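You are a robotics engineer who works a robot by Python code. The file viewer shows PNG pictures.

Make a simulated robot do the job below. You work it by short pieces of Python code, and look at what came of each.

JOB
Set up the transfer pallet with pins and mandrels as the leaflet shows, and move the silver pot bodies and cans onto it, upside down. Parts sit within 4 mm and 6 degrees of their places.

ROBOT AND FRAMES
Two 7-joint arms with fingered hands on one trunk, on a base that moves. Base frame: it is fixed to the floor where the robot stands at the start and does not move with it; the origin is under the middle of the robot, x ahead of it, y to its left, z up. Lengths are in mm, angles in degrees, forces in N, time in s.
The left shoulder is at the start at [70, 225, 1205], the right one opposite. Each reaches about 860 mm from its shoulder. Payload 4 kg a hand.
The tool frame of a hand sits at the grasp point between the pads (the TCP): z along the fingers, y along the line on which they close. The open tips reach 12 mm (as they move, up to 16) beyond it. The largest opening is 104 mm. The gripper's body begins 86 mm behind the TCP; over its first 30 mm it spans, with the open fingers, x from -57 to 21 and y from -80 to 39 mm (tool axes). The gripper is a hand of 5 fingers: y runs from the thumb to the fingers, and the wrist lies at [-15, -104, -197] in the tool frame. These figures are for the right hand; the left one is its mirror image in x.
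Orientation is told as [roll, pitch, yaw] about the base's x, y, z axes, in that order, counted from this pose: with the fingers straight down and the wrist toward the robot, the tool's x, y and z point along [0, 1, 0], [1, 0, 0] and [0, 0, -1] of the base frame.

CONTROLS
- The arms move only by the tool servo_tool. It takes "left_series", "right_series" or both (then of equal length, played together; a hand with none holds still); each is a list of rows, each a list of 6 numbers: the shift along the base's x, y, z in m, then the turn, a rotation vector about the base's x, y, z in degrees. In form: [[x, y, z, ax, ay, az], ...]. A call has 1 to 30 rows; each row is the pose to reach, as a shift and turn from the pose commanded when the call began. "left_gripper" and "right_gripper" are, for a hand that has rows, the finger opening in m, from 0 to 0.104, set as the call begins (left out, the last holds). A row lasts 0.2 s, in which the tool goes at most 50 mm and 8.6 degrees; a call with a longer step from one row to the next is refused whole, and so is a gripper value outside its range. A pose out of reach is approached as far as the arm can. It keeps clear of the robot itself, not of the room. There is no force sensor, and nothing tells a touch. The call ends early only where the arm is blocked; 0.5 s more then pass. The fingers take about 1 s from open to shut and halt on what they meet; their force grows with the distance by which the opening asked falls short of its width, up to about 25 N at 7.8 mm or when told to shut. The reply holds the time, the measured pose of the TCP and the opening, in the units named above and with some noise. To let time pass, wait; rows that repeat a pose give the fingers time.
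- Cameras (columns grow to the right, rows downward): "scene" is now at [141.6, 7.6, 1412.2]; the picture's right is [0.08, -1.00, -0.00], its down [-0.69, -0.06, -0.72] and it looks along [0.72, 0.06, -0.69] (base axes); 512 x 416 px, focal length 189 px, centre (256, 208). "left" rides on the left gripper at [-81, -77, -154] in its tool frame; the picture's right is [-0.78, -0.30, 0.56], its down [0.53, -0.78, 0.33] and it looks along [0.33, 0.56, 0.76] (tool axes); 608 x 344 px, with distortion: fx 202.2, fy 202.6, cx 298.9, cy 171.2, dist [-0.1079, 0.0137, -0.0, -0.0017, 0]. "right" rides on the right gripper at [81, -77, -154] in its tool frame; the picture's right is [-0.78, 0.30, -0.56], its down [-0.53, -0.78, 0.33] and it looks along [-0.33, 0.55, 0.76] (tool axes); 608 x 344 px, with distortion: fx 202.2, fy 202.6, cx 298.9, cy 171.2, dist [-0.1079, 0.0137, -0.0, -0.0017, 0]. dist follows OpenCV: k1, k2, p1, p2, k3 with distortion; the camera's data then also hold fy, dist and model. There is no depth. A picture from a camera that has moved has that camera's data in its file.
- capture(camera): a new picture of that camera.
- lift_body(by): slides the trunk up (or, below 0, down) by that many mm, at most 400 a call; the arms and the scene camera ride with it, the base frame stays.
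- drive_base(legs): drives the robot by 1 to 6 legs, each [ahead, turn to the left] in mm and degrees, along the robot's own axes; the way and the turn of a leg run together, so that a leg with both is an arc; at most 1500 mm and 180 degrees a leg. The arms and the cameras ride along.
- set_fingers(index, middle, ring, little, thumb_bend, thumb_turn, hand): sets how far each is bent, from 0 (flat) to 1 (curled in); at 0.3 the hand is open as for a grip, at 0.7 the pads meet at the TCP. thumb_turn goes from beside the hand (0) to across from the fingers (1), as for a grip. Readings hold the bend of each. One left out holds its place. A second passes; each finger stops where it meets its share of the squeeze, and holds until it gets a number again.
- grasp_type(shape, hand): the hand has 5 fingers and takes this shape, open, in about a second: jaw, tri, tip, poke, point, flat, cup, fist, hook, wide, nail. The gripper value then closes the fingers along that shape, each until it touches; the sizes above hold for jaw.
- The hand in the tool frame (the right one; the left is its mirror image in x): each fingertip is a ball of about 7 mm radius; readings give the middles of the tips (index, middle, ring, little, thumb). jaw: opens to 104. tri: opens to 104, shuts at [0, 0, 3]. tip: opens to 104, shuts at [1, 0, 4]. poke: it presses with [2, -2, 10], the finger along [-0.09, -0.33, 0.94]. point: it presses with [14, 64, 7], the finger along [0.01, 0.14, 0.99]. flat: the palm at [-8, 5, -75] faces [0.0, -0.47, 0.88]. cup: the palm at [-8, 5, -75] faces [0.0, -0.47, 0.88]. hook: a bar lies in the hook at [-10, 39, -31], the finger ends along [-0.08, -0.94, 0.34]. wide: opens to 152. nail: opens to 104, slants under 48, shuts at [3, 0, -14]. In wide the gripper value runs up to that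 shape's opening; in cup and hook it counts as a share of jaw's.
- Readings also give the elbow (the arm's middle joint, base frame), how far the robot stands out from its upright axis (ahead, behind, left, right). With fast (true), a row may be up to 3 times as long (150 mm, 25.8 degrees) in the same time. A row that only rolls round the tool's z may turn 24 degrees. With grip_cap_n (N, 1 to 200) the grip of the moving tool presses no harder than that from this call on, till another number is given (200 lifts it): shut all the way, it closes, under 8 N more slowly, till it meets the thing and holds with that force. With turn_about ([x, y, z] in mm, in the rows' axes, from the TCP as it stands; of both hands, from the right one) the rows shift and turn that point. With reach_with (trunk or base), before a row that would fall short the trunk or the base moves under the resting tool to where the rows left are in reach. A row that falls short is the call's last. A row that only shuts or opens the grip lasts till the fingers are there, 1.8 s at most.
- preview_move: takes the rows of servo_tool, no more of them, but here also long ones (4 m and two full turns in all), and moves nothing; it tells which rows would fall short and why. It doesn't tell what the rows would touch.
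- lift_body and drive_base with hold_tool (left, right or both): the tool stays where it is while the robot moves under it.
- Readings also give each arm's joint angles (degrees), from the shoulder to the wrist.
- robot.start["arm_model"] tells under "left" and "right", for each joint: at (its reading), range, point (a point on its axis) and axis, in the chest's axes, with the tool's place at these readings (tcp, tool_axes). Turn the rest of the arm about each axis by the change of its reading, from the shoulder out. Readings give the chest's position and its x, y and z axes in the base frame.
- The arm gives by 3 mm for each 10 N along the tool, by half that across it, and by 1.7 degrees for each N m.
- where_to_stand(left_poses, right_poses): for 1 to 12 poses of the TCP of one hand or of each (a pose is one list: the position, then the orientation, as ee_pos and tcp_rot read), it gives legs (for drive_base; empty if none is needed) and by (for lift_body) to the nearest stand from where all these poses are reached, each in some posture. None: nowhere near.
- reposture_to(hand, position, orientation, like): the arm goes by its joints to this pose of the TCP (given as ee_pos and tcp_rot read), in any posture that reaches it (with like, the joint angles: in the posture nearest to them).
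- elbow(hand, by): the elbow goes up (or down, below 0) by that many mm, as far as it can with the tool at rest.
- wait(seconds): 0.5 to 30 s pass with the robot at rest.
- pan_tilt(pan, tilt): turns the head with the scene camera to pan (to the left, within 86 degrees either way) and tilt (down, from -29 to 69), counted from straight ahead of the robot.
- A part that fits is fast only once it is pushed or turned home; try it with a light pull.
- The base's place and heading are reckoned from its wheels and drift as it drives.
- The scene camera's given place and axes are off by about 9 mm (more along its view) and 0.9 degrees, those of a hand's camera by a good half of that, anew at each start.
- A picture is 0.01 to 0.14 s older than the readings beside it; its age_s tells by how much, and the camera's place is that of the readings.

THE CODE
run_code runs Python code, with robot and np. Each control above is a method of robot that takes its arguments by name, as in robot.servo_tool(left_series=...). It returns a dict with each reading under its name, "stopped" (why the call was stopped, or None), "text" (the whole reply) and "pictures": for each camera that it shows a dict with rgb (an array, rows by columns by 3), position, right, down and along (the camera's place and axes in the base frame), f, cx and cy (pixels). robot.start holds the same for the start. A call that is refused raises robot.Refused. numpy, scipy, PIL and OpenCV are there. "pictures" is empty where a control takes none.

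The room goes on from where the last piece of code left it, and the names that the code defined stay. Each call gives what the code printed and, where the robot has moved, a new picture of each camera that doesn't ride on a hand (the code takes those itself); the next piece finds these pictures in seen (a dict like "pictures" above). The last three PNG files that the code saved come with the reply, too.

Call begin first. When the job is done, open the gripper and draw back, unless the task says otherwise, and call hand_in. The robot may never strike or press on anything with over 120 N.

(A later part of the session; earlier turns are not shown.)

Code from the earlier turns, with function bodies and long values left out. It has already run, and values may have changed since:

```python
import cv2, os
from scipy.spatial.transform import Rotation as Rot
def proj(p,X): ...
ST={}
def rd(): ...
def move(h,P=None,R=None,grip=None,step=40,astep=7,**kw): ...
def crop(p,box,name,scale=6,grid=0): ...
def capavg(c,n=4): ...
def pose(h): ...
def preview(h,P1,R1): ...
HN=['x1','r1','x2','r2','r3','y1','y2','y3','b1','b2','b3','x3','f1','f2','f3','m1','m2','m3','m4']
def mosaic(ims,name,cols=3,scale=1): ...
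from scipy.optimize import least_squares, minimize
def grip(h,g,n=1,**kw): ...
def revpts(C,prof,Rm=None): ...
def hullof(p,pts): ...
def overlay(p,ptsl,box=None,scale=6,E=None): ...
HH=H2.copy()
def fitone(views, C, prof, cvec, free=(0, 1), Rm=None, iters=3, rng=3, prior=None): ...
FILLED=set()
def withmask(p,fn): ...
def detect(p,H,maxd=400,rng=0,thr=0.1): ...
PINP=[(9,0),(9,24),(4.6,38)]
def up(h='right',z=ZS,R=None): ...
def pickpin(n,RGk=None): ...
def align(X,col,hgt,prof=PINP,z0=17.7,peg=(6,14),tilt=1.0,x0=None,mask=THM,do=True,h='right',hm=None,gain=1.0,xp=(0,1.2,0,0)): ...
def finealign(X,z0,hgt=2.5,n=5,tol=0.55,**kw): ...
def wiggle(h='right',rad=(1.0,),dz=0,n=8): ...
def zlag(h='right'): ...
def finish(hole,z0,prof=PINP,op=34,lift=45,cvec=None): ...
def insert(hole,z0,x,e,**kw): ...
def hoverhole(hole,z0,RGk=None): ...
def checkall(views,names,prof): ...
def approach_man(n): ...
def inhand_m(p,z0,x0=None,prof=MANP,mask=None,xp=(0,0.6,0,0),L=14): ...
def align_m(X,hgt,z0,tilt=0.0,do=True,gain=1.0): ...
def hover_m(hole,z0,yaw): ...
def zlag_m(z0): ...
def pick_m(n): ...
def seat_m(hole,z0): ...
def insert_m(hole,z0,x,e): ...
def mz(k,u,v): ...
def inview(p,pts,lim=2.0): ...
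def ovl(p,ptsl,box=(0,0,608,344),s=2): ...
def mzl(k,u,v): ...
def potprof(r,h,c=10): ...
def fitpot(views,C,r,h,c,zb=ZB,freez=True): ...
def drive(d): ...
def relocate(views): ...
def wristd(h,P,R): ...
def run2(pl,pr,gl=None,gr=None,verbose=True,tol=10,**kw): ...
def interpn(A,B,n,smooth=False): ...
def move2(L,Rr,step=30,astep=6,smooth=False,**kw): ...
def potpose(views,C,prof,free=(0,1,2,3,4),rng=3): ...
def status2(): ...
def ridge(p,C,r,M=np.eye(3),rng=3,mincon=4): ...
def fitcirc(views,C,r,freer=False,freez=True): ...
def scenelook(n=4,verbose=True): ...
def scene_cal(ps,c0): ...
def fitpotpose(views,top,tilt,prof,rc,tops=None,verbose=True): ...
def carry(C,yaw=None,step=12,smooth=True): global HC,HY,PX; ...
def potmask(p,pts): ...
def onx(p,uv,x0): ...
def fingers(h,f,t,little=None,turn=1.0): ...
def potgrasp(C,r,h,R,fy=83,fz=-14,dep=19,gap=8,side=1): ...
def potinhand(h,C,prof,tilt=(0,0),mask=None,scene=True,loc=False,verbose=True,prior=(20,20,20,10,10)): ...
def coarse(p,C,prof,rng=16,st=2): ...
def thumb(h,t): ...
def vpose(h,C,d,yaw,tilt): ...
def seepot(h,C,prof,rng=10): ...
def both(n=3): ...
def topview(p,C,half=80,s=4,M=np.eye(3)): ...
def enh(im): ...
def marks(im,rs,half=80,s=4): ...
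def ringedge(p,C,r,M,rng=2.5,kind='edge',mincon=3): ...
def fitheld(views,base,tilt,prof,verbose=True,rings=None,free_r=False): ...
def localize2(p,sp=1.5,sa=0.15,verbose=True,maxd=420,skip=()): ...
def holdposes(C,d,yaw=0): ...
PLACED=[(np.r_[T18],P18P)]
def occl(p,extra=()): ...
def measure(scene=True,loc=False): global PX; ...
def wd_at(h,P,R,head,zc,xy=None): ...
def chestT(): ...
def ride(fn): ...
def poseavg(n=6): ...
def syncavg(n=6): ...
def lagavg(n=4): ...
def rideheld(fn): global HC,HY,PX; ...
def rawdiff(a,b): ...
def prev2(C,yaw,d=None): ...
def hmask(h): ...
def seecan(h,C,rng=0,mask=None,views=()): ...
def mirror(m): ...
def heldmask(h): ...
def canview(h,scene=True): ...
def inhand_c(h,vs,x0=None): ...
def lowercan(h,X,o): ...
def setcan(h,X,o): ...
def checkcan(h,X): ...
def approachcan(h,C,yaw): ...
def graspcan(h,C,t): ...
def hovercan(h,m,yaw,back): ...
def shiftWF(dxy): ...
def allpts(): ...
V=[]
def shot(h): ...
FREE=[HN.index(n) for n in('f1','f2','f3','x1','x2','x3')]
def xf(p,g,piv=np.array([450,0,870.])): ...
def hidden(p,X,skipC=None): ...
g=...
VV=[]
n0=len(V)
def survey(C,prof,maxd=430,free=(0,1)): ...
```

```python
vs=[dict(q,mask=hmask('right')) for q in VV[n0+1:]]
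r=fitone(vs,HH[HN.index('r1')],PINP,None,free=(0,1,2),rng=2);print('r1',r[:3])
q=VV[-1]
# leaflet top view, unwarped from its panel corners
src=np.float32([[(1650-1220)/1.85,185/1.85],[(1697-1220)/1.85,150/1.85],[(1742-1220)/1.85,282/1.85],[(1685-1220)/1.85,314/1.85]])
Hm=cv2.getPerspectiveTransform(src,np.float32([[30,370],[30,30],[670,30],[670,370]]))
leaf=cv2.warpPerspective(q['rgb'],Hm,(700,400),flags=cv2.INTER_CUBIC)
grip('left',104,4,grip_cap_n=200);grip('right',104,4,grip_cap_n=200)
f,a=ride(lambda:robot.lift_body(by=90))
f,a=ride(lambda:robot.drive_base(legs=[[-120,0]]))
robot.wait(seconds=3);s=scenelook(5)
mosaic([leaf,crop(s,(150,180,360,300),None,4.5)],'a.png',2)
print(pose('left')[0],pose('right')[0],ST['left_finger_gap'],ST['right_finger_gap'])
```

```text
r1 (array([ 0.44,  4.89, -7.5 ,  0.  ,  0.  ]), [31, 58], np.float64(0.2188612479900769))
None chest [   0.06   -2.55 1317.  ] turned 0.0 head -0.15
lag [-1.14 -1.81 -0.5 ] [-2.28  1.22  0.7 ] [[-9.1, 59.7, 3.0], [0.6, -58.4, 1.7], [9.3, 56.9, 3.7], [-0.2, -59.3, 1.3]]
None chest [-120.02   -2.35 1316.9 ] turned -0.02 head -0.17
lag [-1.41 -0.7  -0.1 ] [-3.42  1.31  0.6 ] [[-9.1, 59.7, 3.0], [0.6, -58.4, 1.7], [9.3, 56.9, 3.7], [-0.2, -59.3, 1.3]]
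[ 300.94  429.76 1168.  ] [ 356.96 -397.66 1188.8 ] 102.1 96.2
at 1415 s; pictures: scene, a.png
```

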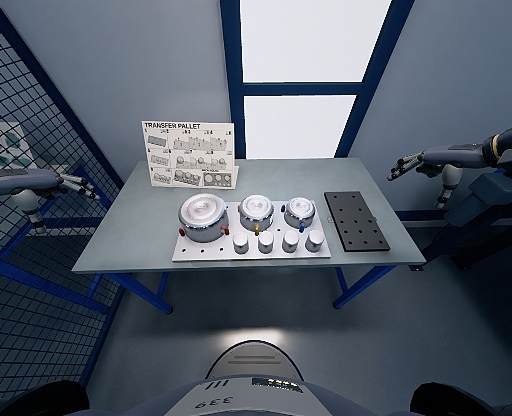

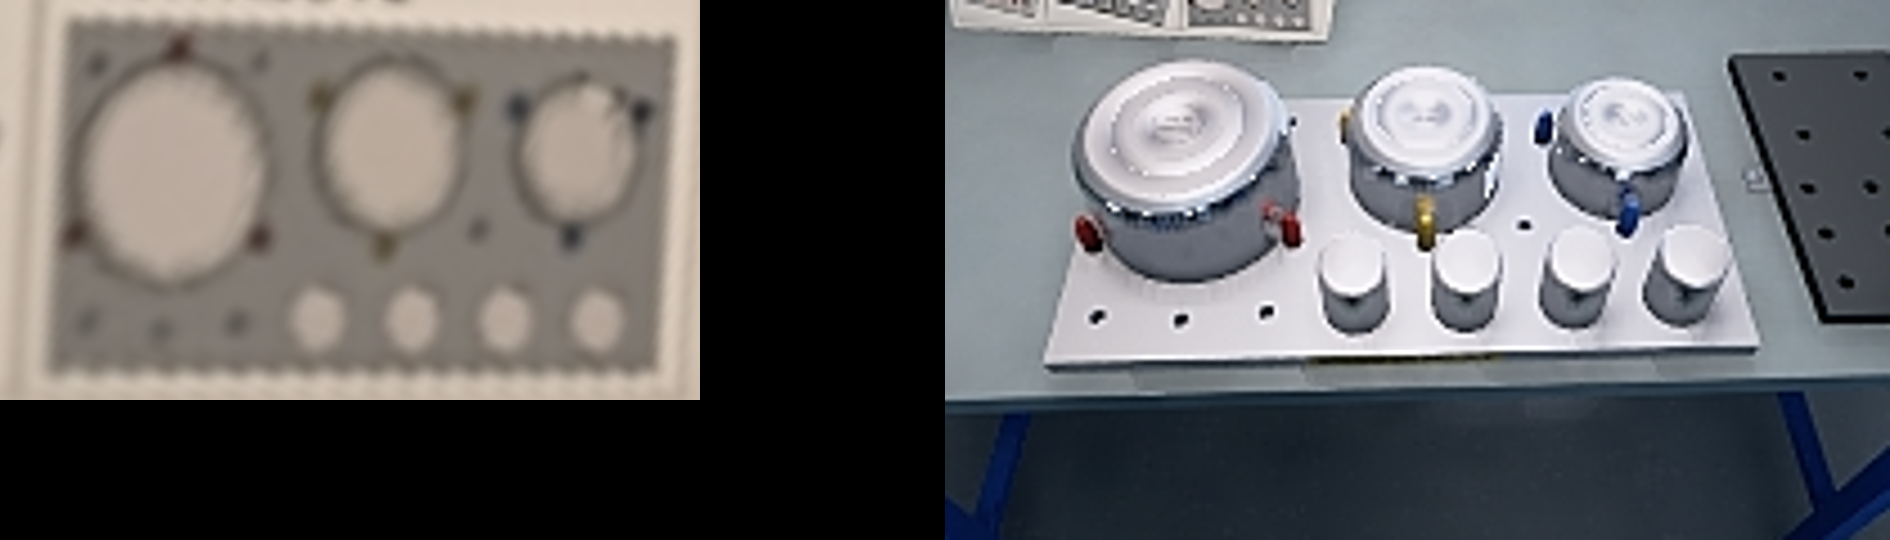

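```python
Xr=HH[HN.index('r1')]
vs=[dict(q,mask=hmask('right')) for q in VV[n0+1:]+[VV[3],VV[4]]]
r=fitone(vs,Xr,PINP,None,free=(0,1),rng=2);print('r1 xy',r[:3])
mosaic([cv2.resize(overlay(v,[revpts(Xr,PINP)],scale=8),(440,440)) for v in vs],'a.png',4)
```

```text
r1 xy (array([-0.63,  1.07,  0.  ,  0.  ,  0.  ]), [19, 59, 18, 53], np.float64(0.384206750772627))
at 1415 s; pictures: a.png
```

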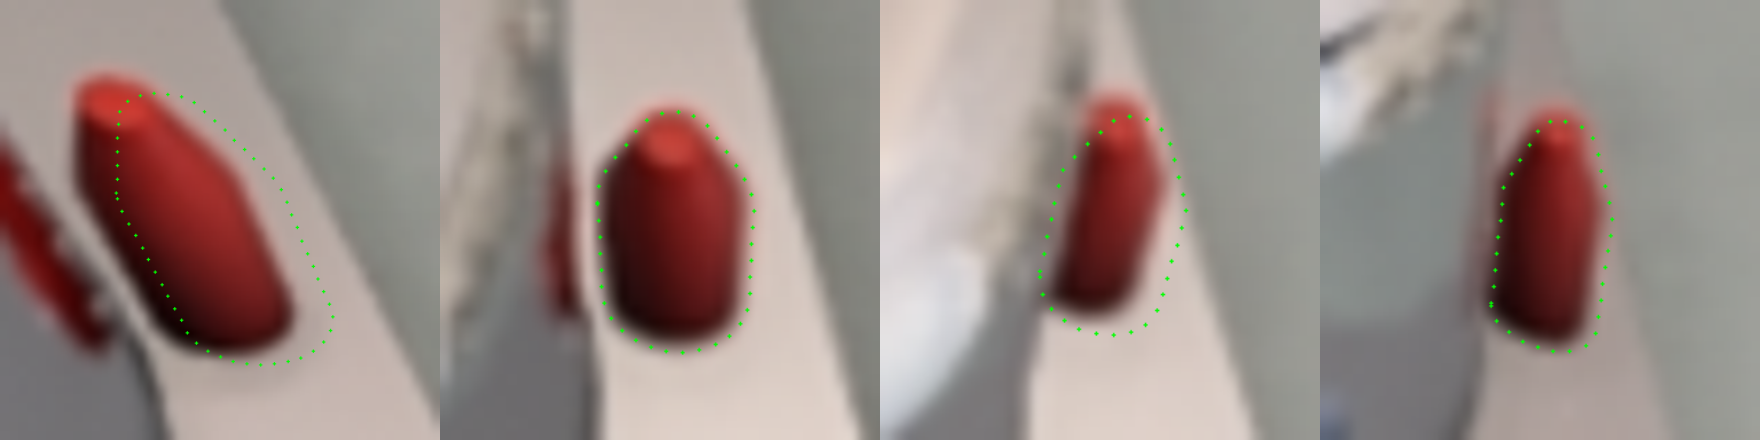

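Request:
hand_in()

```text
Handed in.
```

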